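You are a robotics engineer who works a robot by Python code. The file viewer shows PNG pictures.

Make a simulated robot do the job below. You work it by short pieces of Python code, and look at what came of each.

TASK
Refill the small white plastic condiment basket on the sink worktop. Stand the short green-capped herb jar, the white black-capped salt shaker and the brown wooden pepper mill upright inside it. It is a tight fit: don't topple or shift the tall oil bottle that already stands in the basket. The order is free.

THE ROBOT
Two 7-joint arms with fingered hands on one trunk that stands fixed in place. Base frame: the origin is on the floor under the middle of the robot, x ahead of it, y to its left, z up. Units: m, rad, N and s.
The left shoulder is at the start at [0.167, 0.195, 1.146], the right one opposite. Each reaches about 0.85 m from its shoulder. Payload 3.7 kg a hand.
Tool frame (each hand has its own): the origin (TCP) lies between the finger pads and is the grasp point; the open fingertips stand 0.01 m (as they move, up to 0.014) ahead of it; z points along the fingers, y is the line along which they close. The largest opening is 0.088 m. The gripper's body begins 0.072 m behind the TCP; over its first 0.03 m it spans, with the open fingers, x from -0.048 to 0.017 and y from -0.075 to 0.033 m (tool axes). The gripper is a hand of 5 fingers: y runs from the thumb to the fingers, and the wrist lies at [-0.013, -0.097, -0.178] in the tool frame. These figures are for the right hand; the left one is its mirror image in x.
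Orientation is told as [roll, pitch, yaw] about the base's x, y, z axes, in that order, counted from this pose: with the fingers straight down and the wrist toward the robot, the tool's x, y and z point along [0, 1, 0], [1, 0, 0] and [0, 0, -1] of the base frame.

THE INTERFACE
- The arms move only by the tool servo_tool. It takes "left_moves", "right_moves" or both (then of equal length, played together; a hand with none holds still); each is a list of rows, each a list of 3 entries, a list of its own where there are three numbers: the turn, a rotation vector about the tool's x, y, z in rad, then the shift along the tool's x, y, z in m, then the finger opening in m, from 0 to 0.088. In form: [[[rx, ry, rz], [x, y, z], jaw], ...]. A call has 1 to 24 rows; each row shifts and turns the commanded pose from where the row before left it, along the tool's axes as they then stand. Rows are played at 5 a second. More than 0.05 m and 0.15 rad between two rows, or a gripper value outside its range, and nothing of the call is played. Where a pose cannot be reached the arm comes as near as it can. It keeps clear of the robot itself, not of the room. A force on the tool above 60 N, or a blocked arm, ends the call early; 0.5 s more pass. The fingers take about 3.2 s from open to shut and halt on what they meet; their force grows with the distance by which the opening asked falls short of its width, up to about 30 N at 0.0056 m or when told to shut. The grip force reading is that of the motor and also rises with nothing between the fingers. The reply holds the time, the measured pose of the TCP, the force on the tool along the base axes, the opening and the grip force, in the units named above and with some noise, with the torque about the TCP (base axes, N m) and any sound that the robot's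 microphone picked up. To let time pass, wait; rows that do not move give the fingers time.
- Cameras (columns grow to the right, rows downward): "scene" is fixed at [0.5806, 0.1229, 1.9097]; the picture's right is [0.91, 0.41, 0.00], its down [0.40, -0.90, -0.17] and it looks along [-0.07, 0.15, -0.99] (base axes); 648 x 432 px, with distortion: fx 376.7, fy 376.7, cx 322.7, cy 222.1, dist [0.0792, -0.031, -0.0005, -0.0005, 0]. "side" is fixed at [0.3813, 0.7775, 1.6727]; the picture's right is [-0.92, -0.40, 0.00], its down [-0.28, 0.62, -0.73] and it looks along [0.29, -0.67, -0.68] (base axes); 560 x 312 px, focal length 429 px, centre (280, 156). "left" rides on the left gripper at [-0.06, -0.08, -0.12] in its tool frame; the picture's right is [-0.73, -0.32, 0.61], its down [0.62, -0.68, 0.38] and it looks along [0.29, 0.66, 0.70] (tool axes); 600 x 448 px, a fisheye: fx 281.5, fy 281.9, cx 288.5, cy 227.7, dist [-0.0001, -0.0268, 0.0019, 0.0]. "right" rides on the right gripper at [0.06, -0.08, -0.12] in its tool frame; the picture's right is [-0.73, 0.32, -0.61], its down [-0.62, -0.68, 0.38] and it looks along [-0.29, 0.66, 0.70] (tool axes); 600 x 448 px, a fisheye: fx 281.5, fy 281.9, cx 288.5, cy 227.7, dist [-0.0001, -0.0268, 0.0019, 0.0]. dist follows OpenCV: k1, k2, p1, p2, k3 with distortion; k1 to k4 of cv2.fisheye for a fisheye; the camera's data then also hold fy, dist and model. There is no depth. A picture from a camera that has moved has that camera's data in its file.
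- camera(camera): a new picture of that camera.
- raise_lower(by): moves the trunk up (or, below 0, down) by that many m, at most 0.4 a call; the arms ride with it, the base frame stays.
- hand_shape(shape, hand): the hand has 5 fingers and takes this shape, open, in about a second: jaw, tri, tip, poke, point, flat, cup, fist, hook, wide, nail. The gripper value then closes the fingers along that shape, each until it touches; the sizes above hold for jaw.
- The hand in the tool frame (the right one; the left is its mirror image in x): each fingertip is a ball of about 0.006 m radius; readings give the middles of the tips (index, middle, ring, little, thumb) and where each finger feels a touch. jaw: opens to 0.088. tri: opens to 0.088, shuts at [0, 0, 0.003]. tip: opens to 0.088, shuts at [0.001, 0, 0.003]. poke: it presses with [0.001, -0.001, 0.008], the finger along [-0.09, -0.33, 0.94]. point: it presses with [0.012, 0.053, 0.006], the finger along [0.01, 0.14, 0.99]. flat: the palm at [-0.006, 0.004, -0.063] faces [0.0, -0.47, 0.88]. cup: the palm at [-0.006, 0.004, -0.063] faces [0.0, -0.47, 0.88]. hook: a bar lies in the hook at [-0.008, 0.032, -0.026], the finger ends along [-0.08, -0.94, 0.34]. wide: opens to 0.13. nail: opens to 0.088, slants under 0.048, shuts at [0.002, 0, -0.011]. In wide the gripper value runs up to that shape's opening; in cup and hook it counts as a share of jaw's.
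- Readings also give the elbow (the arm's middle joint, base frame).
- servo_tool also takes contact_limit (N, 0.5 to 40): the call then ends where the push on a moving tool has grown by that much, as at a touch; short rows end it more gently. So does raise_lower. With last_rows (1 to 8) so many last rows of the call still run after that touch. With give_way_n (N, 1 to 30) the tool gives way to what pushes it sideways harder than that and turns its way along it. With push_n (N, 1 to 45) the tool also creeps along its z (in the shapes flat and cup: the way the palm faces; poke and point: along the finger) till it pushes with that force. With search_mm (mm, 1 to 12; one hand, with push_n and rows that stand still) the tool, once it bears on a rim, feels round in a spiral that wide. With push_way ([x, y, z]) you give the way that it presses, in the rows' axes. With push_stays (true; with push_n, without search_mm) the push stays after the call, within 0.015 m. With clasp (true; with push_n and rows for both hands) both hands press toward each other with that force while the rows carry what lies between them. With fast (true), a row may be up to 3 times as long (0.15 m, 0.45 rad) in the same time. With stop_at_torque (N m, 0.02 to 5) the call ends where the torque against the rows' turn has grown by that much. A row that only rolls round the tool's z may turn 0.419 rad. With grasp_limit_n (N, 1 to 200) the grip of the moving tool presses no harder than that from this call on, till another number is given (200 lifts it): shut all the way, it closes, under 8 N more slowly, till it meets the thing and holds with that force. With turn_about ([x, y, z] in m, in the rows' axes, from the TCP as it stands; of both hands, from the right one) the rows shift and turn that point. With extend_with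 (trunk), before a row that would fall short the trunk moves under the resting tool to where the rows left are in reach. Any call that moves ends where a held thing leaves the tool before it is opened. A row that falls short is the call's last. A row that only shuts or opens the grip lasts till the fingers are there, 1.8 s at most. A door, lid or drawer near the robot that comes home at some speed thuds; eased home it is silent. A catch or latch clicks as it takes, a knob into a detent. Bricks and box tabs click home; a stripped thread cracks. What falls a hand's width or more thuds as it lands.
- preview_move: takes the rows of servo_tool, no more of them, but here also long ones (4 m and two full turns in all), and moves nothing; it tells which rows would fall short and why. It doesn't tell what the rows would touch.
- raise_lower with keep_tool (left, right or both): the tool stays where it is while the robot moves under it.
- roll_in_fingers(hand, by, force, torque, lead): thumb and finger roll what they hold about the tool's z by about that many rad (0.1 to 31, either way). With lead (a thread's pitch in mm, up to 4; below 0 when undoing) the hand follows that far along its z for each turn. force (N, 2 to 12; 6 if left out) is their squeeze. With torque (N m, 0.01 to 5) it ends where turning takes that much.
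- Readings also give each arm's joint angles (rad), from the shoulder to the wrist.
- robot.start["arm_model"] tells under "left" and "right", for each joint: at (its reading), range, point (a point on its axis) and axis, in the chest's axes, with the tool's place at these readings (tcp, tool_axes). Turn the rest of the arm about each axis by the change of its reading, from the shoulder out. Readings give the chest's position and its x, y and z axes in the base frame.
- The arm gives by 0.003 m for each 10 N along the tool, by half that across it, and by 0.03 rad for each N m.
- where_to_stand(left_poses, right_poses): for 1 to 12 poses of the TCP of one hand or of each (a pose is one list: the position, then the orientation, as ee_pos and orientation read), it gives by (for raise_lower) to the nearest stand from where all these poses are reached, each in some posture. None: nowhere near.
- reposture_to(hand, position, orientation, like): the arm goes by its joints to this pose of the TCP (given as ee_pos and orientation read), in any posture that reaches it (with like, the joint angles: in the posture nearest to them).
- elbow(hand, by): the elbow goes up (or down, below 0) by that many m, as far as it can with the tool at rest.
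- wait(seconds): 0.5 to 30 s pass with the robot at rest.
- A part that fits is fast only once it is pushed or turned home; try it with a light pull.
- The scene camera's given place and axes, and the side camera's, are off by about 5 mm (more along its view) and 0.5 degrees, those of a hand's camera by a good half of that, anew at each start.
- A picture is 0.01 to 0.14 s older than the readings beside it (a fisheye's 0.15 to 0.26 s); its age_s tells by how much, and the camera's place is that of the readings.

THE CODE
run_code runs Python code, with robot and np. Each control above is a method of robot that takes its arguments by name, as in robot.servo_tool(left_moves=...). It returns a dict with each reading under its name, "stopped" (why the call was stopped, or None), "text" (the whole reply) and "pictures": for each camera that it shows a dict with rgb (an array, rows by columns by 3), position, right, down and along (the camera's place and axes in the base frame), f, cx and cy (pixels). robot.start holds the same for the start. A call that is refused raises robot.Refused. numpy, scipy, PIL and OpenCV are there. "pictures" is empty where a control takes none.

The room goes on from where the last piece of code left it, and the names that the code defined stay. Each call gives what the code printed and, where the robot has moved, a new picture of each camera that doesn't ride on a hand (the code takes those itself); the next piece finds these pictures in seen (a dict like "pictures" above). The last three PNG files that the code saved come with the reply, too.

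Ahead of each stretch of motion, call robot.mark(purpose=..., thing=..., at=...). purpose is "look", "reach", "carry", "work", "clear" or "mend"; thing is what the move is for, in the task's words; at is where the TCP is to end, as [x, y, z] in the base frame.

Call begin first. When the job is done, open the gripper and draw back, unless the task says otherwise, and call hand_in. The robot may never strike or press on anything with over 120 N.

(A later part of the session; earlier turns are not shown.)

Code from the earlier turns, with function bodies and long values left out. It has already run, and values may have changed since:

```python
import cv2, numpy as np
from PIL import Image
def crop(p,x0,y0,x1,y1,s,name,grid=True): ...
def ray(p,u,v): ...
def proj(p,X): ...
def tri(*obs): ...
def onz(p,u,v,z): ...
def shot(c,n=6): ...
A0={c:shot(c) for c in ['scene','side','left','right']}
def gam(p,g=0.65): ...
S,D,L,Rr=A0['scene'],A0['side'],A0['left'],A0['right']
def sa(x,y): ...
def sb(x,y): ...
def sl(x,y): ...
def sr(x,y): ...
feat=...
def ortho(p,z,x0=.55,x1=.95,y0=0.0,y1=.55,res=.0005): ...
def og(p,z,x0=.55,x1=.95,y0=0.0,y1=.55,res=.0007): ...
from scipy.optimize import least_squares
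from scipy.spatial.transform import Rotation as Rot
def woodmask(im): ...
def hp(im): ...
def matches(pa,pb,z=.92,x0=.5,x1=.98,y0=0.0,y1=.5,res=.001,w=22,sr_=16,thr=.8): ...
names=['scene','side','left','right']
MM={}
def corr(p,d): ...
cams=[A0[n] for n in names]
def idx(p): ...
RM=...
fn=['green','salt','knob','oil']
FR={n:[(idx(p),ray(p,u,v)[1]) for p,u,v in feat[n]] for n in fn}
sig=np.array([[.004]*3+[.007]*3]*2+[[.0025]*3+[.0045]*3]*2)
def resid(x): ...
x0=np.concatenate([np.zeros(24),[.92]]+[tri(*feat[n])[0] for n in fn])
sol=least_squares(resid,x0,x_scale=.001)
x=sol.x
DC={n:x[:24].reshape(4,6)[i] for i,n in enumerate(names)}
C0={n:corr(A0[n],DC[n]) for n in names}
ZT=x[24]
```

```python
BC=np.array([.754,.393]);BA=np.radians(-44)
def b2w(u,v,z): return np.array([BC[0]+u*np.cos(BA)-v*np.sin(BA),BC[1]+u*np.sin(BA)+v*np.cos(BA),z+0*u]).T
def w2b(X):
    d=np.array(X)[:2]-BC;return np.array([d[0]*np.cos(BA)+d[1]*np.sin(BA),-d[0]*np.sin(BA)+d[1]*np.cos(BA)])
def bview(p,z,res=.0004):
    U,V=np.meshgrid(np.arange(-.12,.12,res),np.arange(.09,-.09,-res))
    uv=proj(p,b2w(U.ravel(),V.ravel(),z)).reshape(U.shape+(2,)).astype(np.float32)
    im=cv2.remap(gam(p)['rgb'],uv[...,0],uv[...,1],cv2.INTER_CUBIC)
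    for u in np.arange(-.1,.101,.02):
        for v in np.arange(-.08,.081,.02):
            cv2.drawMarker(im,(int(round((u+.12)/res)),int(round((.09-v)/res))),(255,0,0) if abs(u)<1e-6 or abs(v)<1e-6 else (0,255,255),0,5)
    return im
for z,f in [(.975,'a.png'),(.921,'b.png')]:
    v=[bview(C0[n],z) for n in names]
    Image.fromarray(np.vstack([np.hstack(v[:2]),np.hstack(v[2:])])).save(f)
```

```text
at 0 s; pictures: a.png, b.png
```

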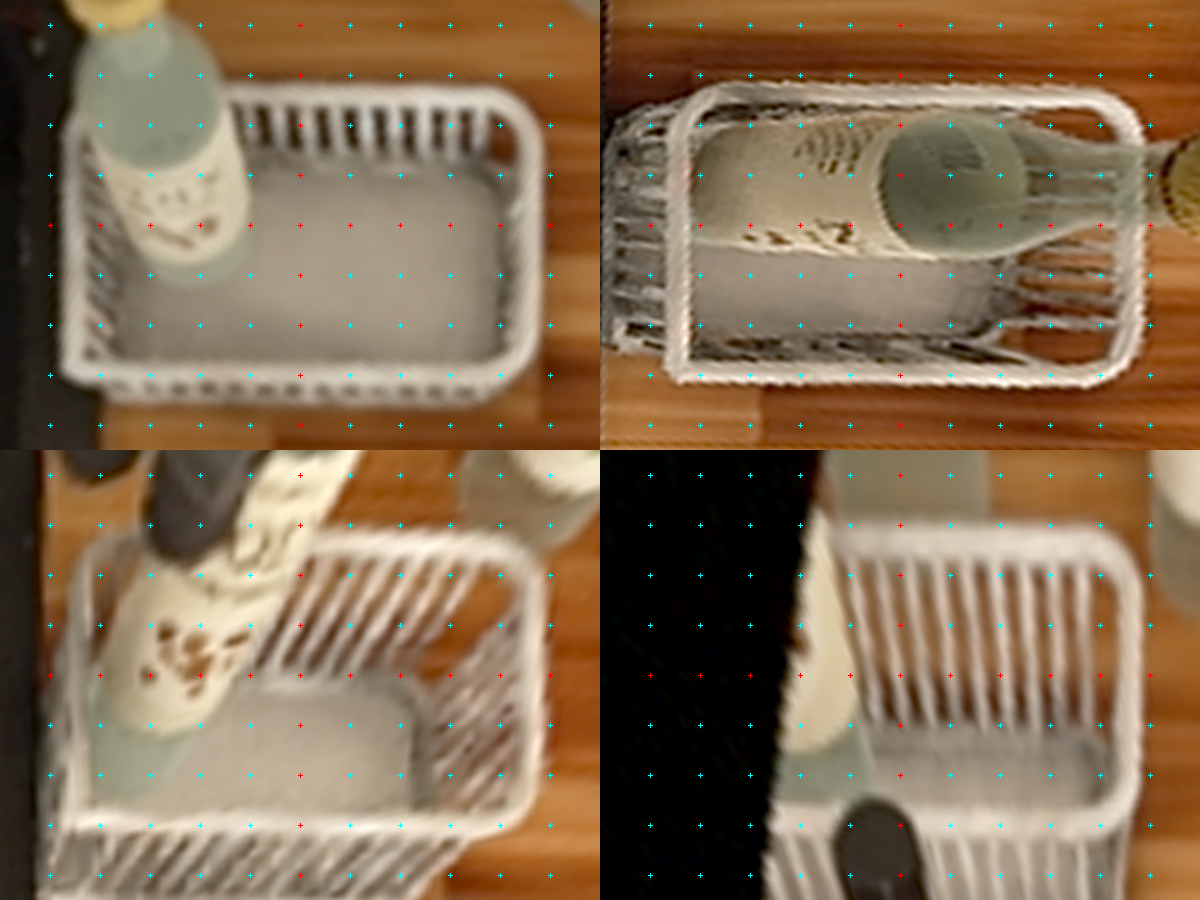

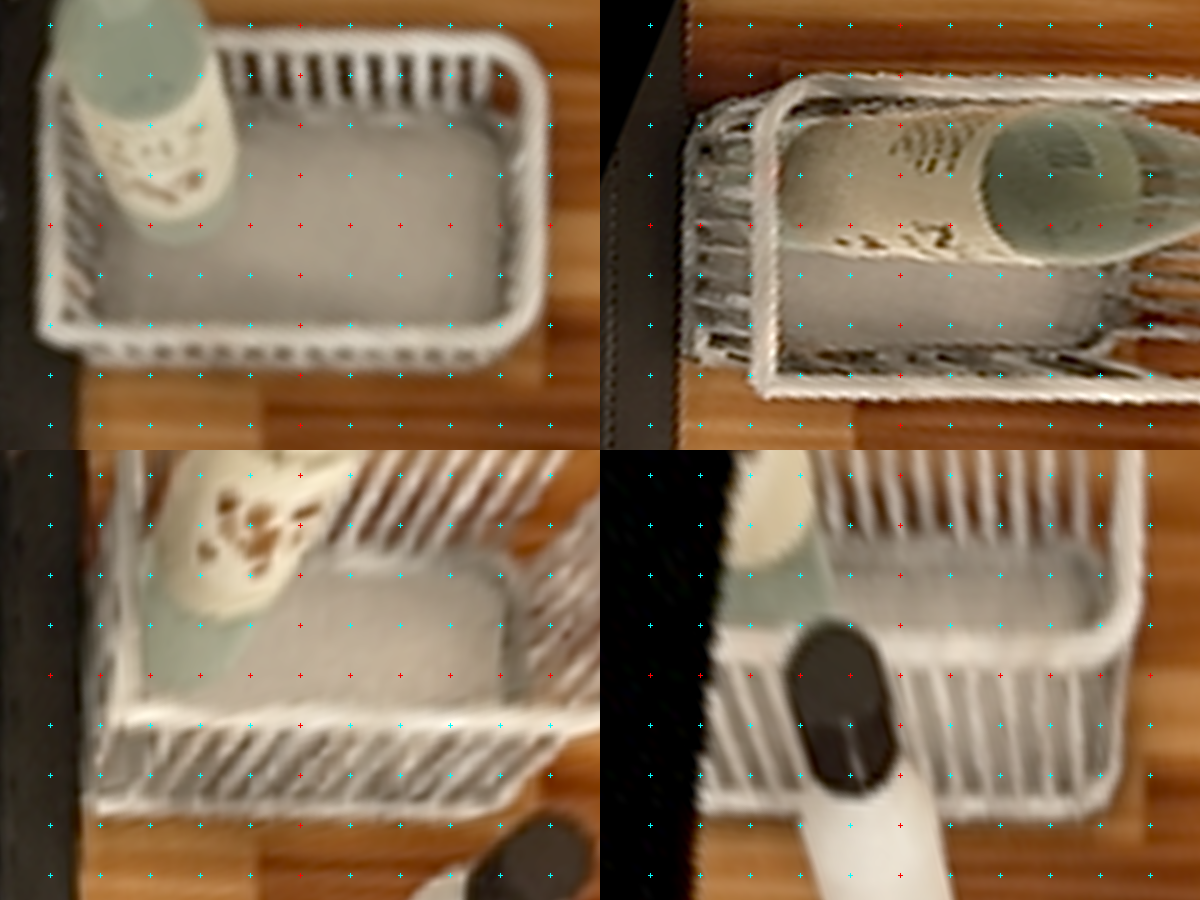

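```python
BC=b2w(.002,-.0045,0)[:2]; print(BC)
OB={'green':dict(c=np.array([.7306,.1577]),prof=[(0,.021),(.095,.021),(.1,.0195),(.114,.0195)]),
'salt':dict(c=np.array([.6533,.2728]),prof=[(0,.020),(.095,.020),(.108,.0135),(.127,.0135)]),
'mill':dict(c=np.array([.6643,.085]),prof=[(0,.025),(.115,.0195),(.155,.0215),(.168,.014)]),
'oil':dict(c=np.array([.7318,.4358]),prof=[(0.003,.025),(.16,.025),(.21,.013),(.237,.017),(.255,.017)])}
def overlay(p,box,s,obs=None,extra=[]):
    x0,y0,x1,y1=box
    im=np.ascontiguousarray(cv2.resize(gam(p)['rgb'][y0:y1,x0:x1],None,fx=s,fy=s,interpolation=cv2.INTER_CUBIC))
    t=np.linspace(0,2*np.pi,36,endpoint=False)
    PP=list(extra)
    for o in (obs if obs is not None else OB).values():
        for h,r in o['prof']:
            PP.append(np.stack([o['c'][0]+r*np.cos(t),o['c'][1]+r*np.sin(t),o.get('z',ZT)+h+0*t],1))
    for pts in PP:
        for u,v in proj(p,pts): cv2.circle(im,(int((u-x0+.5)*s),int((v-y0+.5)*s)),1,(0,255,255),-1)
    return im
Image.fromarray(overlay(C0['side'],(130,105,310,310),5)).save('a.png')
Image.fromarray(overlay(C0['right'],(0,0,220,230),5)).save('b.png')
crop(gam(C0['side'],.5),325,0,560,200,5,'c.png')
print(w2b(OB['oil']['c']))
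for yaw in [0,.4,.8]:
  for (u,v,z) in [(-.012,-.022,1.01),(.02,.021,1.02),(.053,-.018,1.07)]:
    pose=[*b2w(u,v,z),0,0,yaw]
    print(yaw,u,v,'R',robot.where_to_stand(right_poses=[pose])['text'],'| L',robot.where_to_stand(left_poses=[pose])['text'])
```

```text
[0.7523 0.3884]
[-0.0477  0.0199]
0 -0.012 -0.022 R by: None | L by: 0.0
0 0.02 0.021 R by: None | L by: -0.1
0 0.053 -0.018 R by: None | L by: -0.1
0.4 -0.012 -0.022 R by: None | L by: 0.0
0.4 0.02 0.021 R by: None | L by: -0.1
0.4 0.053 -0.018 R by: None | L by: -0.1
0.8 -0.012 -0.022 R by: None | L by: 0.0
0.8 0.02 0.021 R by: None | L by: -0.1
0.8 0.053 -0.018 R by: None | L by: -0.1
at 0 s; pictures: scene, side, a.png, b.png, c.png
```

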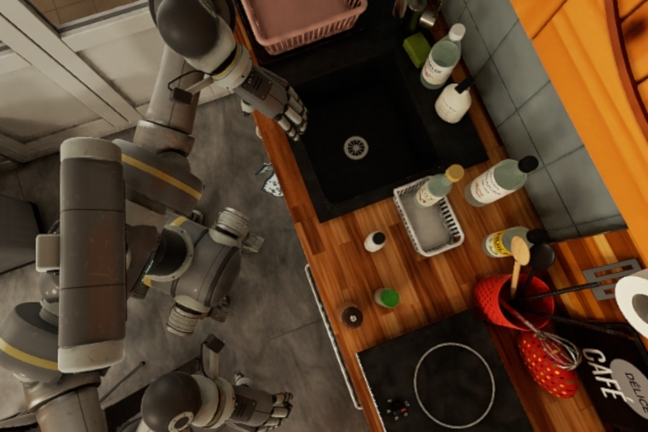

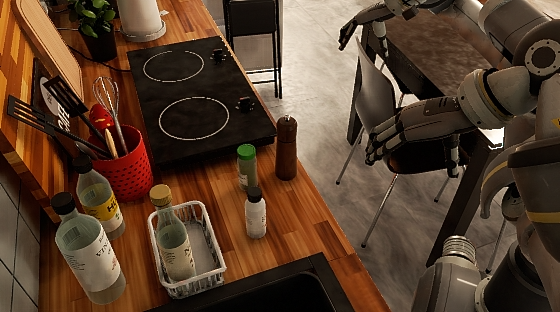

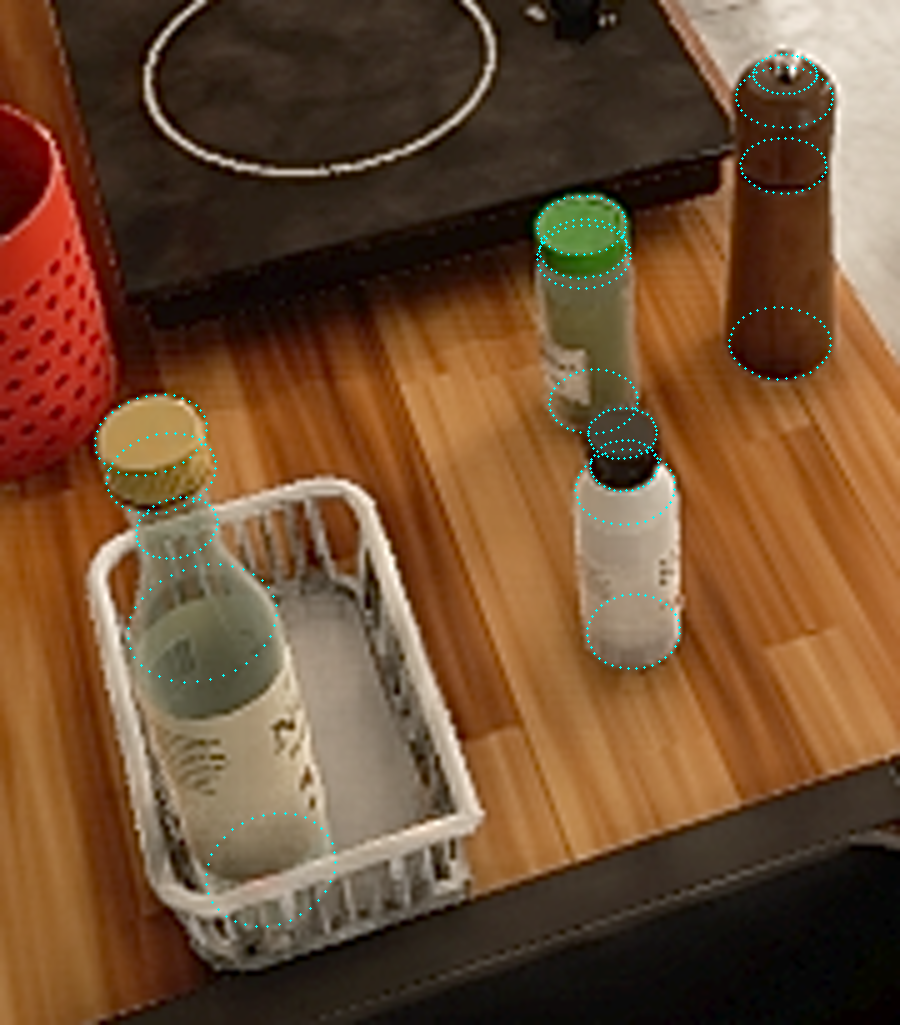

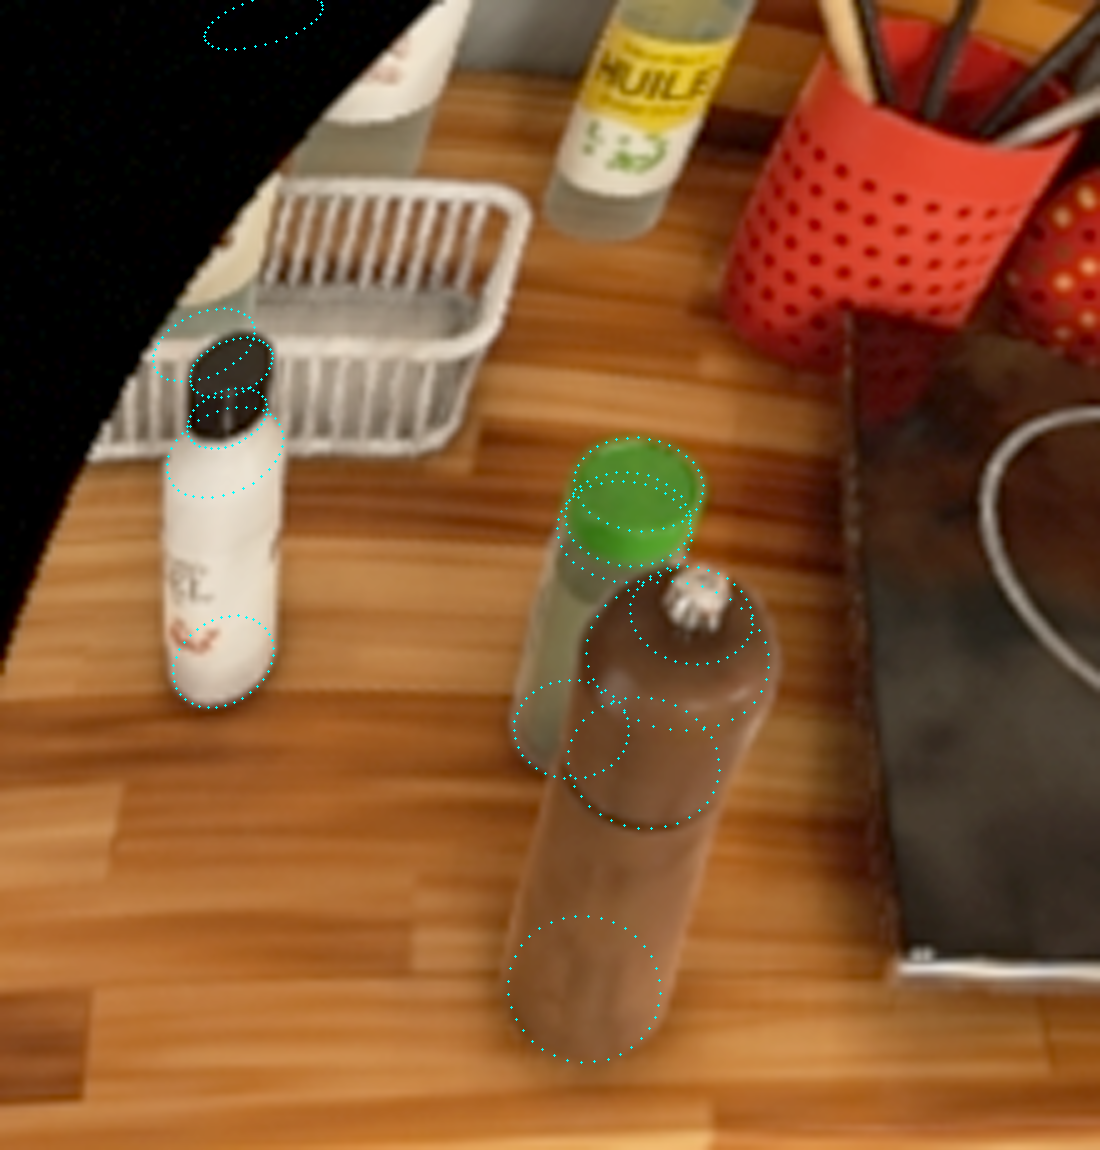

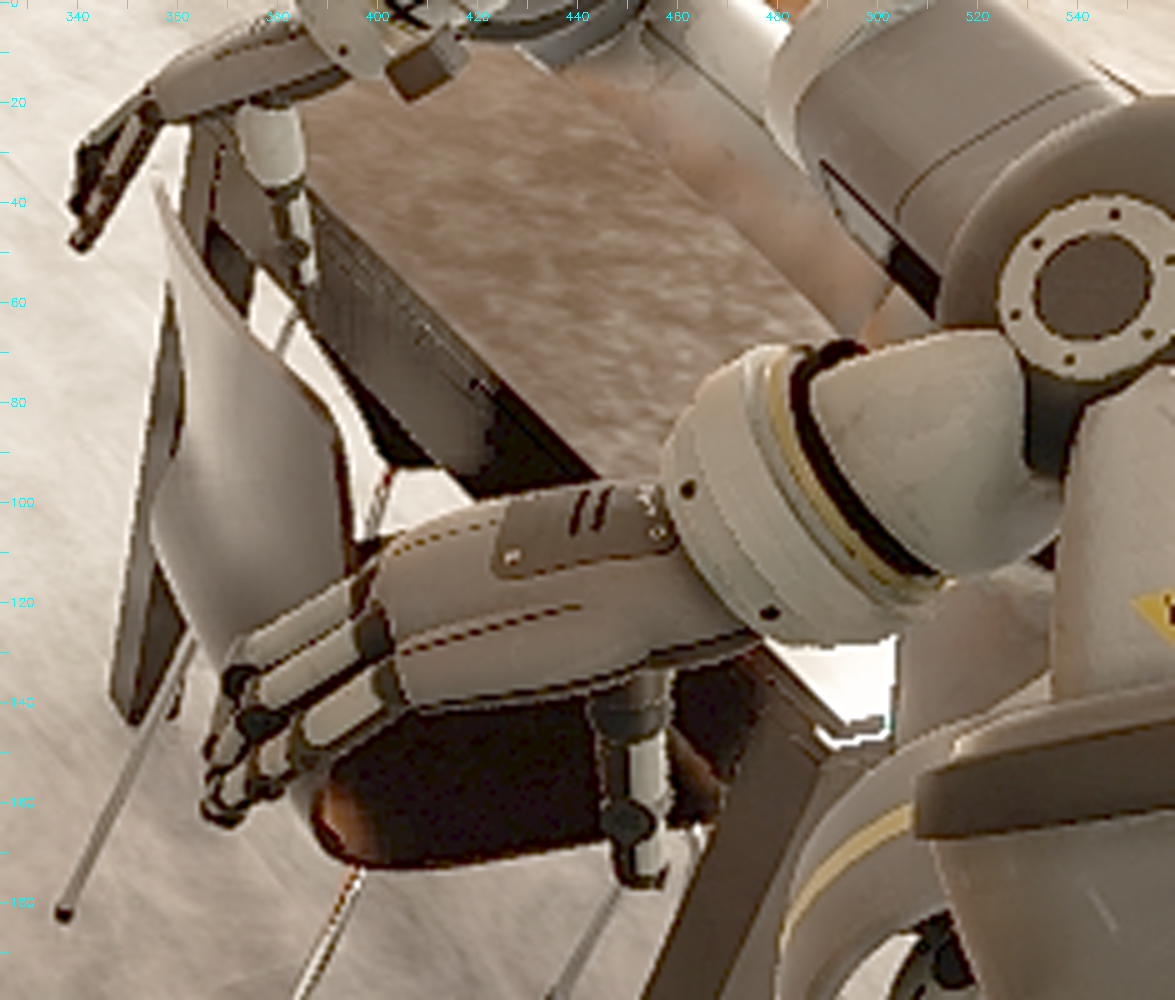

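```python
OB['mill']['prof']=[(0,.026),(.115,.0205),(.153,.023),(.168,.014)]
OB['green']['prof']=[(0,.0215),(.095,.0215),(.1,.02),(.114,.02)]
OB['salt']['prof']=[(0,.0205),(.097,.0205),(.110,.0135),(.127,.0135)]
R0=np.array([[0,1,0],[1,0,0],[0,0,-1.]]).T
def RR(o):return Rot.from_euler('xyz',o).as_matrix()@R0
def EU(R):return Rot.from_matrix(R@R0.T).as_euler('xyz')
T={'salt':(-.016,-.0225,1.01),'mill':(.019,.017,1.065),'green':(.0565,-.0215,1.02)}
for n,t in T.items():print(n,b2w(*t))
for roll in [35,45,55,65,80]:
  for yaw in [-15,0,15]:
    s=''
    for n,(u,v,z) in T.items():
        o=list(np.radians([roll,0,yaw]))
        s+=' | %s %s'%(n,robot.where_to_stand(right_poses=[[*b2w(u,v,z),*o],[*b2w(u,v,z+.08),*o]])['text'])
    print(roll,yaw,s)
```

```text
salt [0.7252 0.3833 1.01  ]
mill [0.7778 0.3874 1.065 ]
green [0.778  0.3337 1.02  ]
35 -15  | salt by: None | mill by: None | green by: None
35 0  | salt by: None | mill by: None | green by: None
35 15  | salt by: None | mill by: None | green by: None
45 -15  | salt by: None | mill by: None | green by: None
45 0  | salt by: None | mill by: None | green by: None
45 15  | salt by: None | mill by: None | green by: None
55 -15  | salt by: None | mill by: None | green by: -0.1
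55 0  | salt by: -0.1 | mill by: None | green by: -0.1
55 15  | salt by: None | mill by: None | green by: None
65 -15  | salt by: None | mill by: None | green by: -0.1
65 0  | salt by: -0.1 | mill by: None | green by: -0.1
65 15  | salt by: -0.1 | mill by: None | green by: -0.1
80 -15  | salt by: -0.1 | mill by: None | green by: -0.1
80 0  | salt by: -0.1 | mill by: -0.1 | green by: -0.1
80 15  | salt by: -0.1 | mill by: None | green by: -0.1
at 0 s; pictures: scene, side
```

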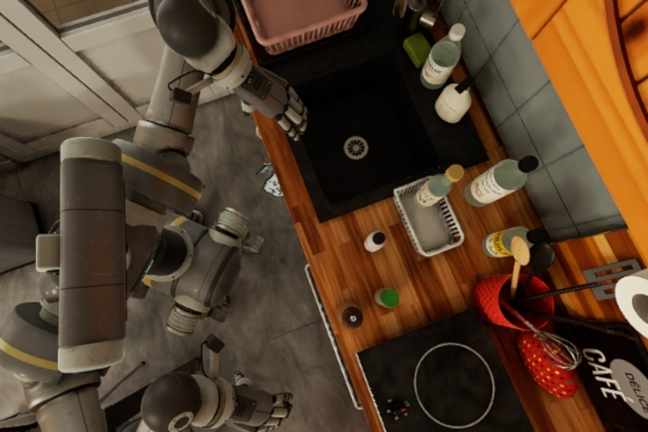

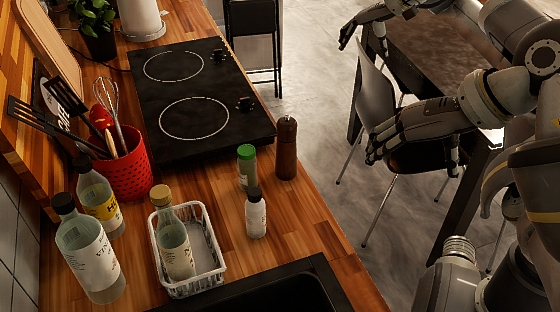

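```python
def seg(a,b,r0,r1,n): return [[*(np.array(a)+(np.array(b)-np.array(a))*t),r0+(r1-r0)*t] for t in np.linspace(0,1,n)]
def handm(w,side='left',w2=None):
    S_=[]
    for i,(xt,xm,zt,dm) in enumerate([(.005,.009,.004,0),(-.009,-.008,.004,0),(-.023,-.024,.001,.002),(-.036,-.039,-.013,.008)]):
        ww=w if (i<2 or w2 is None) else w2
        tip=np.array([xt,ww/2+.006,zt]);m=np.array([xm,.024-dm*.6,-.068-dm*.8]);pip=(tip+m)/2+[0,.012,-.002]
        S_+=seg(tip,pip,.006,.008,6)+seg(pip,m,.008,.010,5)
        S_+=seg(m+[0,-.005,-.005],[-.013+(xm+.013)*.6,-.045,-.118],.011,.018,8)
    S_+=seg([0,-ww*0-w/2-.006,.003],[0,-w/4-.025,-.04],.006,.010,6)+seg([0,-w/4-.025,-.045],[0,-.042,-.09],.013,.017,5)
    S_+=seg([-.013,-.072,-.145],[-.013,-.13,-.222],.043,.045,5)
    S_+=seg([.06,-.08,-.12],[.05,-.10,-.14],.022,.022,2)
    S_=np.array(S_)
    if side=='left':S_[:,0]*=-1
    return S_
def drawhand(p,box,s,pos,R,w,side='left',w2=None):
    x0,y0,x1,y1=box;im=overlay(p,box,s,{})
    H=handm(w,side,w2);X=pos+H[:,:3]@R.T
    for (u,v),x,r in zip(proj(p,X),X,H[:,3]):
        cv2.circle(im,(int((u-x0+.5)*s),int((v-y0+.5)*s)),int(r*p['f']*s/((x-p['position'])@p['along'])),(0,255,255),1)
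    return im
st=robot.start
Image.fromarray(drawhand(C0['side'],(325,0,560,200),4,np.array(st['left_ee_pos']),RR(st['left_orientation']),.088)).save('a.png')
Image.fromarray(drawhand(C0['scene'],(130,0,330,170),5,np.array(st['left_ee_pos']),RR(st['left_orientation']),.088)).save('b.png')
AM=st['arm_model']
def fk(q,side='left',chest=None):
    m=AM[side];Rm=np.eye(3);t=np.zeros(3);pts=[]
    for i in range(7):
        p=np.array(m['point'][i]);a=np.array(m['axis'][i]);pts.append(Rm@p+t)
        Ri=Rot.from_rotvec(a/np.linalg.norm(a)*(q[i]-m['at'][i])).as_matrix()
        t=t+Rm@(p-Ri@p);Rm=Rm@Ri
    cp,cR=chest if chest else (np.array(st['chest position']),np.array(st['chest axes']).T)
    return cp+cR@(Rm@np.array(m['tcp'])+t),cR@Rm@np.array(m['tool_axes']).T,cp+np.array(pts)@cR.T
print(fk(st['left_joint angles']))
```

```text
(array([0.3828, 0.3393, 1.2907]), array([[-0.0014,  1.    ,  0.001 ],
       [ 1.    ,  0.0016,  0.0003],
       [ 0.0004,  0.001 , -1.    ]]), array([[0.1661, 0.1255, 1.1466],
       [0.1661, 0.1955, 1.1466],
       [0.1544, 0.292 , 1.1693],
       [0.1409, 0.5127, 1.2485],
       [0.1897, 0.477 , 1.3316],
       [0.2857, 0.3517, 1.4683],
       [0.3188, 0.3518, 1.4245]]))
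at 0 s; pictures: a.png, b.png
```

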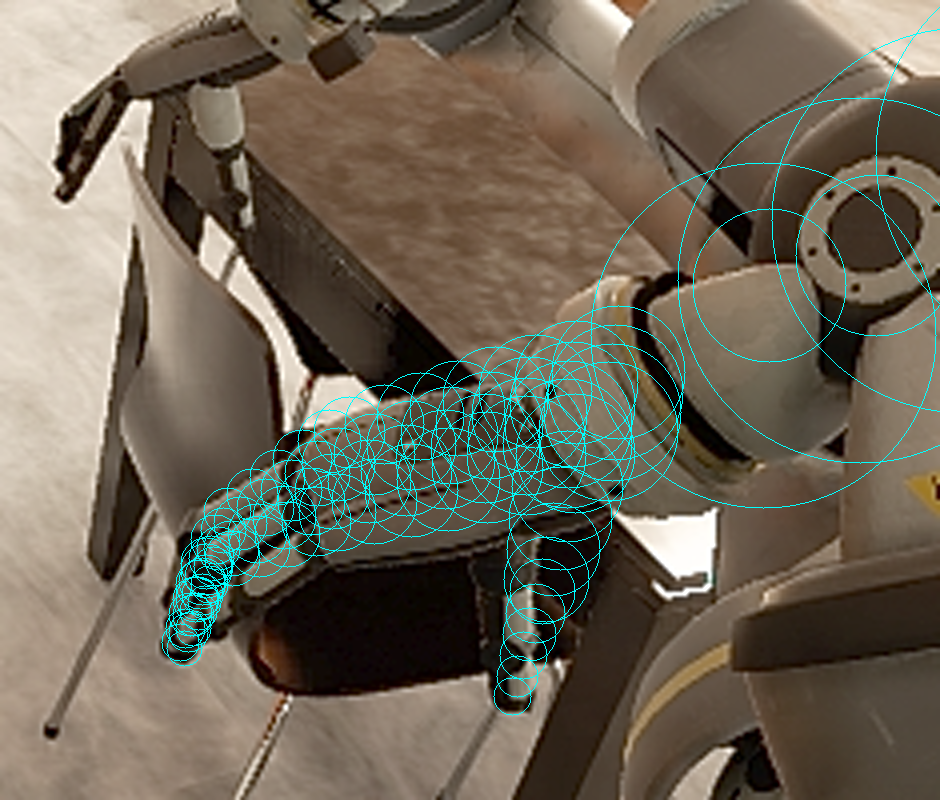

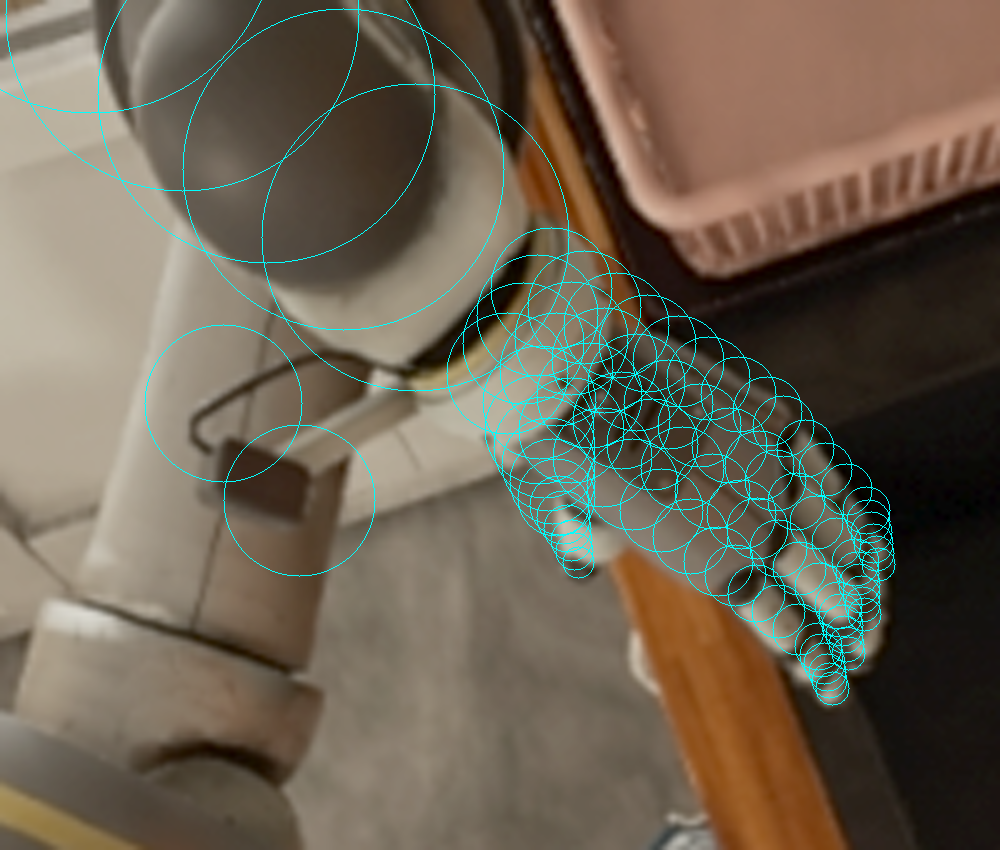

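```python
OB['oil']['prof']=[(0.0,.0255),(.17,.0255),(.215,.014),(.237,.017),(.256,.017)]
OB['mill']['prof']=[(0,.026),(.115,.0205),(.153,.023),(.168,.014),(.18,.006)]
S,D,L,Rr=[C0[n] for n in names]
vin=tri(sa(1048,118),(D,40+87/4-.5,100+398/4-.5))[0];hui=tri(sa(1090,478),(D,40+163/4-.5,100+245/4-.5))[0];spoon=tri(sa(1003,552),sl(198,247))[0]
print(vin,hui,spoon)
FIX={'vin':dict(c=vin[:2],prof=[(0,.04),(.19,.04),(.23,.018),(.26,.018)]),'hui':dict(c=hui[:2],prof=[(0,.033),(.17,.033),(.2,.018),(.24,.018)]),'spoon':dict(c=spoon[:2],prof=[(0,.04),(.33,.04)])}
def dist_obj(X,o):
    pr=np.array(o['prof']);h=np.linspace(0,pr[-1,0],60);r=np.interp(h,pr[:,0],pr[:,1])
    rho=np.linalg.norm(X[:,:2]-o['c'],axis=1);z=X[:,2]-o.get('z',ZT)
    return np.sqrt(np.maximum(rho[:,None]-r,0)**2+(z[:,None]-h)**2).min(1)
rim=np.vstack([b2w(np.linspace(-.091,.091,40),np.full(40,s*.0555),.976) for s in (-1,1)]+[b2w(np.full(25,s*.091),np.linspace(-.0555,.0555,25),.976) for s in (-1,1)])
def clear(pos,R,w,obs,w2=None):
    H=handm(w,'left',w2);X=pos+H[:,:3]@R.T
    d={n:(dist_obj(X,o)-H[:,3]).min() for n,o in obs.items()}
    d['rim']=(np.linalg.norm(X[:,None]-rim,axis=2).min(1)-H[:,3]-.004).min()
    n=min(d,key=d.get);return d[n],n
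def placed(n,u,v):return dict(c=b2w(u,v,0)[:2],prof=OB[n]['prof'],z=ZT+.003)
SH=np.array([.166,.1955,1.1466])
def table(pos,w,obs,rolls=range(-75,61,15),yaws=range(-60,181,15)):
    print('yaw\\roll',*['%9d'%r for r in rolls])
    for y in yaws:
        s=''
        for r in rolls:
            R=RR(np.radians([r,0,y]));c=min(clear(pos+[0,0,dz],R,w,obs) for dz in (0,.04,.08))
            reach=np.linalg.norm(pos+R@[.013,-.13,-.222]-SH)
            s+=' %4d%s/%2d '%(round(c[0]*1000),c[1][0],reach*100)
        print('%8d'%y,s)
base={'oil':OB['oil'],**FIX}
print('salt P1');table(b2w(*T['salt']),.056,{**base,'mill':OB['mill'],'green':OB['green']})
print('green P3');table(b2w(*T['green']),.056,{**base,'mill':OB['mill'],'salt':placed('salt',*T['salt'][:2])})
print('mill P2');table(b2w(*T['mill']),.06,{**base,'green':placed('green',*T['green'][:2]),'salt':placed('salt',*T['salt'][:2])})
```

```text
[0.8576 0.5109 1.1745] [0.9437 0.3979 1.1233] [0.9129 0.3485 1.1415]
salt P1
yaw\roll       -75       -60       -45       -30       -15         0        15        30        45        60
     -60   -38v/80   -32v/77   -15o/74   -16o/70   -24o/65   -25o/59    -1o/53     0o/48    -1o/43    -1o/39 
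     -45   -14o/76   -14o/73   -17o/70   -17o/66   -19o/61   -16o/56     5o/50     9o/45     8o/40     8o/36 
     -30   -14o/71   -14o/69   -16o/66   -17o/62   -17o/57   -15o/53     7o/48    18o/43    17o/39    17o/36 
     -15    -9o/65   -14o/63   -15o/61   -15o/57   -15o/54   -12o/50     6o/46    18o/43    23o/40    25o/38 
       0   -12o/59   -12o/57   -14o/55   -15o/53   -13o/50   -12o/48     2o/45     8o/44    13o/43    17o/42 
      15   -11o/53   -12o/51   -12o/50   -13o/48   -12o/47   -12o/46    -6o/46    -3o/46     3o/47     8o/48 
      30    -9o/46   -10o/45   -11o/45   -12o/45   -12o/45   -10o/46    -9o/48    -7o/50    -6o/52    -2o/54 
      45    -9o/41    -9o/40   -10o/40   -11o/42   -10o/44    -9o/47    -9o/50    -7o/54    -6o/57    -6o/59 
      60    -8o/36    -9o/36    -9o/38   -10o/41   -10o/45    -9o/49    -9o/54    -8o/58    -7o/62    -6o/65 
      75    -8o/34    -7o/35    -8o/38    -8o/42    -9o/47    -9o/52    -8o/57    -8o/62    -8o/66    -7o/70 
      90    -7o/35    -7o/36    -7o/39    -8o/44    -8o/49    -9o/55    -9o/61    -8o/66    -8o/70   -10s/74 
     105    -6o/39    -6o/40    -6o/43    -6o/47    -7o/53    -9o/58   -10o/64    -9o/69   -34s/74   -44s/78 
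     120    -3r/44    -4o/45    -4o/48    -4o/52    -4o/56    -8o/62   -11o/67   -39s/72   -44s/76   -44s/80 
     135   -15m/50     0r/51     4o/53     4o/56     4o/60    -2o/65   -16s/69   -44s/74   -37s/78   -38h/81 
     150   -30g/57     0r/57    10r/58    12r/61    13o/64     3o/67   -31s/71   -23s/75   -12o/78   -29v/81 
     165    -9g/63     3r/63     7r/64    12r/65    17r/67   -18s/70   -18s/72   -17v/75   -31v/78   -43v/80 
     180    -3r/69     4r/69     7r/68    12r/69   -17s/70   -23s/71   -12o/73   -21v/74   -43v/76   -41v/78 
green P3
yaw\roll       -75       -60       -45       -30       -15         0        15        30        45        60
     -60   -43v/82   -43v/80   -44v/76   -19o/72   -13o/67   -30o/62   -11o/56     8s/50     6s/45     9s/41 
     -45   -43v/78   -42v/75   -17v/72   -20o/68   -36o/64   -25o/58    12s/53    12s/48    11s/43    11s/40 
     -30   -11v/72   -21o/70   -20o/67   -32o/64   -42o/60    -6o/55    13s/51    13s/47    13s/43    13s/40 
     -15   -21o/66   -23o/64   -37o/62   -43o/59   -25o/56    14o/53    18s/50    18s/47    17s/45    17s/43 
       0   -20o/60   -29o/58   -35o/57   -27o/55    -2o/53    27s/51    26s/49    25s/48    25s/48    24s/48 
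      15   -17o/53   -16o/52   -17o/51    -8o/50    17o/50    31r/50    31r/51    31r/51    31r/52    18m/53 
      30   -14o/47   -14o/47   -11o/47    -1o/47    17o/49    31r/50    31r/53    31r/55    32r/57    33r/59 
      45   -12s/42   -12s/42    -5s/43     4o/45    17o/48    29s/52    31r/55    31r/59    32r/62    33r/65 
      60   -12s/39   -11s/39   -10s/41    -3s/45    11s/49    17s/54    23s/59    29s/63    29s/67    23s/71 
      75   -10s/38   -10s/39    -9s/42    -8s/46    -3s/51     7s/57    13s/62    20s/67    24s/72    15s/75 
      90    -9s/40    -8s/41    -8s/44    -8s/49    -7s/54     1s/60     7s/66    13s/71    13s/76     2s/79 
     105    -7s/44    -7s/45    -3s/48     0s/53     1s/58     5s/64     8s/69     1s/74   -17s/79   -29s/82 
     120   -39m/50    -7m/51     6s/53     7s/57     8s/62     7s/67   -18s/72   -21s/77   -43s/81   -43s/84 
     135   -16m/56    10r/57    11s/59    11s/62    11s/65   -16s/70   -21s/74   -44s/78   -43s/82   -43s/85 
     150     3r/63    10r/63    12s/64    12s/66    -1s/69   -22s/72   -44s/76   -44s/79   -43s/82   -42h/85 
     165     3r/69    11r/69    15s/69    12s/70   -16s/72   -23s/74   -44s/76   -43s/79   -17h/81    -4v/83 
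     180     4r/75    12r/74    17r/74    -8s/74   -22s/74   -45s/75   -44s/76   -10s/78   -14v/79   -41v/80 
mill P2
yaw\roll       -75       -60       -45       -30       -15         0        15        30        45        60
     -60   -42v/84   -41v/82   -41v/79   -13v/75     0o/70    -6o/65    -9o/59    -8o/53    -8o/48    -6o/44 
     -45   -42v/80   -31v/78    -9v/75    -4o/71    -5o/67    -9o/62    -7o/56    -3o/51    -2o/46    -1o/41 
     -30    -7o/75    -7o/73    -9o/70   -10o/67   -11o/63    -8o/58     0o/54     2o/49     1o/45     1o/41 
     -15   -12o/69   -12o/68   -14o/65   -16o/63   -16o/59   -11o/56     8o/52     8o/49     8o/46     7o/44 
       0   -15o/63   -16o/62   -17o/60   -17o/58   -17o/56   -12o/54     9s/52    10s/50    10s/49    11s/48 
      15   -15o/56   -16o/55   -17o/54   -17o/54   -17o/53    -6o/53     9s/52    10s/52    10s/53    11s/53 
      30   -15o/50   -14o/49   -14o/50   -16o/50   -16o/51     0o/53    13s/54    12s/56    13s/57    13s/59 
      45   -13o/44   -14o/44   -14o/46   -14o/48   -13o/51     1o/54    18o/57    19s/60    18s/63    19s/65 
      60   -12o/40   -12o/41   -11o/43   -11o/47   -11o/51    -1o/56     5o/60    13o/64    19o/68    15s/70 
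      75   -10o/38   -10o/40   -10o/43   -10o/48    -9o/53    -7o/58    -6o/63     2o/68     1s/72   -10s/75 
      90    -9o/40    -8o/41    -9o/45    -8o/50    -8o/56    -8o/61    -7o/67   -15s/72   -30s/76   -41s/80 
     105    -8o/43    -7o/45    -8o/48    -8o/53    -8o/59    -7o/65   -20s/70   -35s/75   -43s/79   -43s/83 
     120    -7o/49    -7o/50    -7o/53    -7o/58    -8o/63   -19s/68   -21s/73   -44s/78   -43s/82   -42h/85 
     135    -7s/55    -6s/56    -5s/59    -5o/62    -6o/66   -20s/71   -42s/75   -44s/80   -30s/83   -36h/86 
     150    -7s/61    -6s/62    -5s/64    -1s/67   -19s/70   -25s/74   -42s/77   -25s/81    -8o/84    -7o/86 
     165    -6s/68    -6s/68    -5s/69   -14s/71   -19s/73   -43s/76   -29s/78    -8o/81   -21v/83   -28v/85 
     180    -3s/74    -2s/74   -18s/74   -19s/75   -41s/76   -41s/77    -5v/79   -21v/80   -31v/82   -42v/83
at 0 s; pictures: none, as the robot has not moved
```

```python
print('green pick');table(np.array([*OB['green']['c'],1.015]),.07,{'mill':OB['mill']},rolls=range(-30,31,15),yaws=range(-60,46,15))
from scipy.interpolate import PchipInterpolator
from scipy.spatial.transform import Slerp
last=st
def cur(): return np.array(last['left_ee_pos']),RR(last['left_orientation'])
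CMD={'p':np.array(st['left_ee_pos']),'R':RR(st['left_orientation']),'w':.088}
def plan(wps,R1=None,w1=None,step=.035,blend=.03,rspan=(0,1),wspan=(0,1),n=None,start=None):
    p0,Ra=start if start else (CMD['p'],CMD['R']);w0=CMD['w']
    R1=Ra if R1 is None else R1;w1=w0 if w1 is None else w1
    W=[p0]+[np.array(w,float) for w in wps];pts=[W[0]]
    for i in range(1,len(W)-1):
        a=W[i-1]-W[i];b=W[i+1]-W[i];la,lb=np.linalg.norm(a),np.linalg.norm(b)
        A=W[i]+a/la*min(blend,la*.5);B=W[i]+b/lb*min(blend,lb*.5)
        pts+=[(1-t)**2*A+2*t*(1-t)*W[i]+t*t*B for t in np.linspace(0,1,12)]
    pts=np.array(pts+[W[-1]]);s=np.r_[0,np.cumsum(np.linalg.norm(np.diff(pts,axis=0),axis=1)+1e-9)]
    rv=Rot.from_matrix(Ra.T@R1).as_rotvec()
    if n is None:n=int(min(24,max(3,np.ceil(1.5*s[-1]/step),np.ceil(1.5*np.linalg.norm(rv)/(rspan[1]-rspan[0])/.12))))
    t=np.linspace(0,1,n+1)[1:];f=3*t*t-2*t**3
    rows=[];poses=[];pp,Rp=p0,Ra
    for k in f:
        p=np.array([np.interp(k*s[-1],s,pts[:,j]) for j in range(3)])
        R=Ra@Rot.from_rotvec(rv*np.clip((k-rspan[0])/(rspan[1]-rspan[0]),0,1)).as_matrix()
        w=w0+(w1-w0)*np.clip((k-wspan[0])/(wspan[1]-wspan[0]),0,1)
        rows.append([Rot.from_matrix(Rp.T@R).as_rotvec().tolist(),(Rp.T@(p-pp)).tolist(),float(w)]);poses.append((p,R,w));pp,Rp=p,R
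    return rows,poses
def show(r):
    print('\n'.join(l for l in r['text'].split('\n') if not l.startswith(('right_','chest axes','trunk'))))
def run(pl,**kw):
    global last
    rows,poses=pl
    last=robot.servo_tool(left_moves=rows,**kw)
    CMD['p'],CMD['R'],CMD['w']=poses[-1]
    if last['stopped']: CMD['p'],CMD['R']=cur();print('STOPPED',last['stopped'])
    show(last);print('aim',poses[-1][0],EU(poses[-1][1]))
def chk(pl,obs): print('min clearance',min(clear(p,R,w,obs)+(i,) for i,(p,R,w) in enumerate(pl[1])),'rows',len(pl[0]))
Rs=RR(np.radians([35,0,-17]))
GP=np.array([.0015,0,.005])   # middle of the three pads in the tool frame
gs=np.array([*OB['salt']['c'],ZT+.086])-Rs@GP
pre=gs-Rs[:,2]*.02+[0,0,.045]
pl=plan([pre+[-.03,-.01,.05],pre],Rs,.068,blend=.05)
chk(pl,{**OB,**FIX});print(robot.preview_move(left_moves=pl[0])['text'])
def longrows(poses,start=None):
    pp,Rp=start if start else (CMD['p'],CMD['R']);rows=[]
    for p,R in poses:
        rows.append([Rot.from_matrix(Rp.T@R).as_rotvec().tolist(),(Rp.T@(p-pp)).tolist(),.06]);pp,Rp=p,R
    return rows
up=np.array([0,0,.085]);Rg0=RR(np.radians([0,0,-25]));Rg1=RR(np.radians([0,0,15]));Rm0=RR(np.radians([20,0,0]));Rm1=RR(np.radians([20,0,42]))
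gg=np.array([*OB['green']['c'],1.01]);gm=np.array([*OB['mill']['c'],1.06])
ts,tg,tm=[b2w(*T[n]) for n in ['salt','green','mill']]
print(robot.preview_move(left_moves=longrows([(pre,Rs),(gs,Rs),(gs+up,Rs),(ts+up,Rs),(ts,Rs),(ts+up,Rs),(gg+up,Rg0),(gg,Rg0),(gg+up,Rg0),(tg+up,Rg1),(tg,Rg1),(tg+up,Rg1),(gm+up,Rm0),(gm,Rm0),(gm+up,Rm0),(tm+[0,0,.15],Rm1),(tm,Rm1),(tm+up,Rm1)]))['text'])
```

```text
green pick
yaw\roll       -30       -15         0        15        30
     -60    60m/62    61m/57    53m/52    35m/47    17m/41 
     -45    71m/57    71m/53    59m/49    39m/44    18m/40 
     -30    69m/53    69m/50    51m/46    32m/43    17m/41 
     -15    58m/48    58m/46    32m/45    12m/43     4m/43 
       0    48m/44    42m/44    18m/44     2m/45     3m/46 
      15    39m/41    31m/42    16m/44    13m/47     7m/49 
      30    32m/39    28m/42    22m/46    17m/50    14m/54 
      45    27m/39    22m/43    19m/48    20m/53    24m/58 
min clearance (np.float64(0.02881180263970292), 'salt', 15) rows 16
every row is in reach
left fingertips at the last pose, as now bent (base frame): [[0.696, 0.241, 1.064], [0.701, 0.252, 1.071], [0.704, 0.262, 1.082], [0.702, 0.264, 1.102], [0.603, 0.273, 1.068]]
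left hand would fall short: row 13, 14, 15, 16, 17, 18 (row 13: joint 2 at its end (1 is at the shoulder); short by 0.051 m and 0.07 rad; another posture of the arm reaches the last pose; with extend_with the robot looks for a place from which the rows are in reach)
left fingertips at the last pose, as now bent (base frame): [[0.818, 0.417, 1.147], [0.81, 0.428, 1.151], [0.802, 0.437, 1.158], [0.796, 0.441, 1.178], [0.742, 0.354, 1.15]]
at 0 s; pictures: scene, side
```

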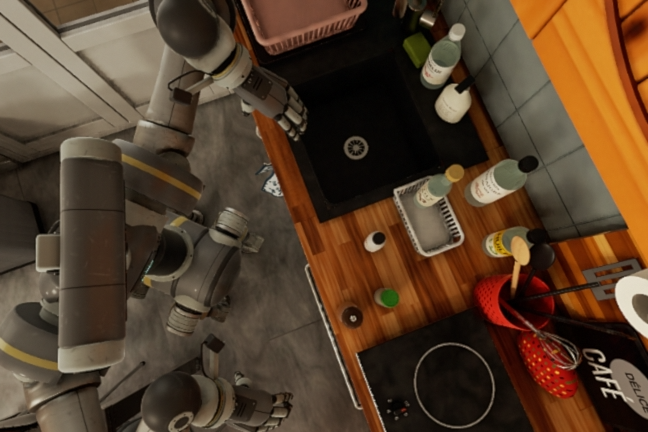

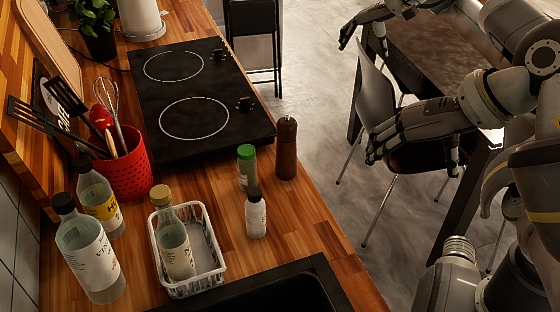

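```python
Rg0=RR(np.radians([0,0,-20]));Rg1=RR(np.radians([0,0,10]))
for ro,y0,y1 in [(15,-30,35),(15,-20,40),(15,-40,42),(20,-35,30),(15,-30,20)]:
    Rm0=RR(np.radians([ro,0,y0]));Rm1=RR(np.radians([ro,0,y1]))
    print(ro,y0,y1,robot.preview_move(left_moves=longrows([(pre,Rs),(gs,Rs),(gs+up,Rs),(ts+up,Rs),(ts,Rs),(ts+up,Rs),(gg+up,Rg0),(gg,Rg0),(gg+up,Rg0),(tg+up,Rg1),(tg,Rg1),(tg+up,Rg1),(gm+up*.7,Rm0),(gm,Rm0),(gm+up,Rm0),(tm+[0,0,.145],Rm1),(tm,Rm1),(tm+up,Rm1)]))['text'].split('\n')[0])
```

```text
15 -30 35 every row is in reach
15 -20 40 left hand would fall short: row 16 (row 16: joint 2 at its end (1 is at the shoulder); short by 0.017 m and 0.052 rad; another posture of the arm reaches the last pose; with extend_with the robot looks for a place from which the rows are in reach)
15 -40 42 left hand would fall short: row 16 (row 16: joint 2 at its end (1 is at the shoulder); short by 0.021 m and 0.087 rad; another posture of the arm reaches the last pose; with extend_with the robot looks for a place from which the rows are in reach)
20 -35 30 every row is in reach
15 -30 20 every row is in reach
at 0 s; pictures: scene, side
```

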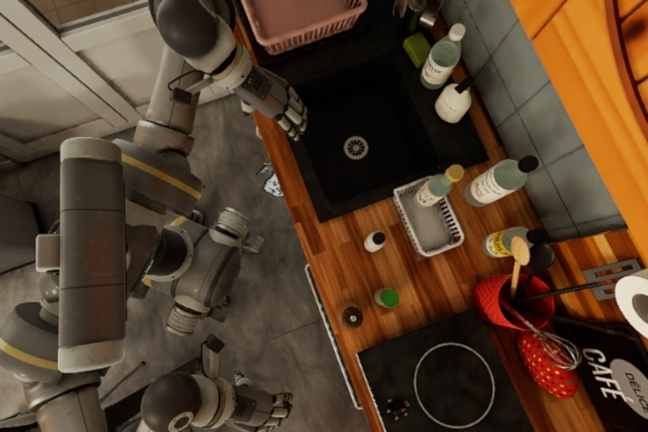

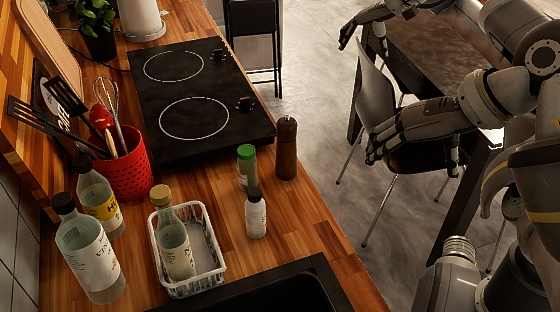

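```python
robot.mark(purpose='reach',thing='white black-capped salt shaker',at=gs.tolist())
run(pl)
Rst=RR(st['left_orientation']);DT=np.r_[Rst.T@DC['left'][:3],Rst.T@DC['left'][3:]]
HIST=[]
def look(n=4):
    A={c:shot(c,n) for c in names};p,R=cur()
    C={c:corr(A[c],DC[c]) for c in names};C['left']=corr(A['left'],np.r_[R@DT[:3],R@DT[3:]])
    HIST.append((A,dict(last)));return C
def tips(): p,R=cur();return p+np.array(last['left_fingertips'])@R.T
def views(C,obs,box=(0,0,600,448),s=2):
    ex=[rim,tips()]
    Image.fromarray(overlay(C['left'],box,s,obs,ex)).save('l.png')
    Image.fromarray(np.hstack([overlay(C['side'],(130,80,310,310),4,obs,ex),overlay(C['right'],(0,0,180,230),4,obs,ex)])).save('a.png')
C=look();views(C,OB)
```

```text
time: 3.7
left_ee_pos: [0.6493, 0.2594, 1.0704]
left_orientation: [0.606, 0.001, -0.295]
left_ft_force: [0.4, -0.2, 0.1]
left_ft_torque: [0.01, -0.02, 0.02]
left_grip_width: 0.0711
left_finger_force: 3.3
left_shape: jaw
left_fingertips: [[-0.0046, 0.0428, 0.0038], [0.0094, 0.0392, 0.003], [0.0227, 0.0407, -0.0001], [0.0352, 0.0407, -0.0122], [0.0001, -0.0404, 0.0025]]
left_joint angles: [-0.271, 2.344, 0.712, 2.096, 1.101, -1.129, 0.84]
left_elbow: [0.3388, 0.4166, 1.3246]
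left joints allow a turn about the tool's z of: [2.269, -1.222]
chest position: [0.1477, 0.0005, 1.1546]
aim [0.6487 0.2579 1.068 ] [ 0.6109  0.     -0.2967]
at 4 s; pictures: scene, side, l.png, a.png
```

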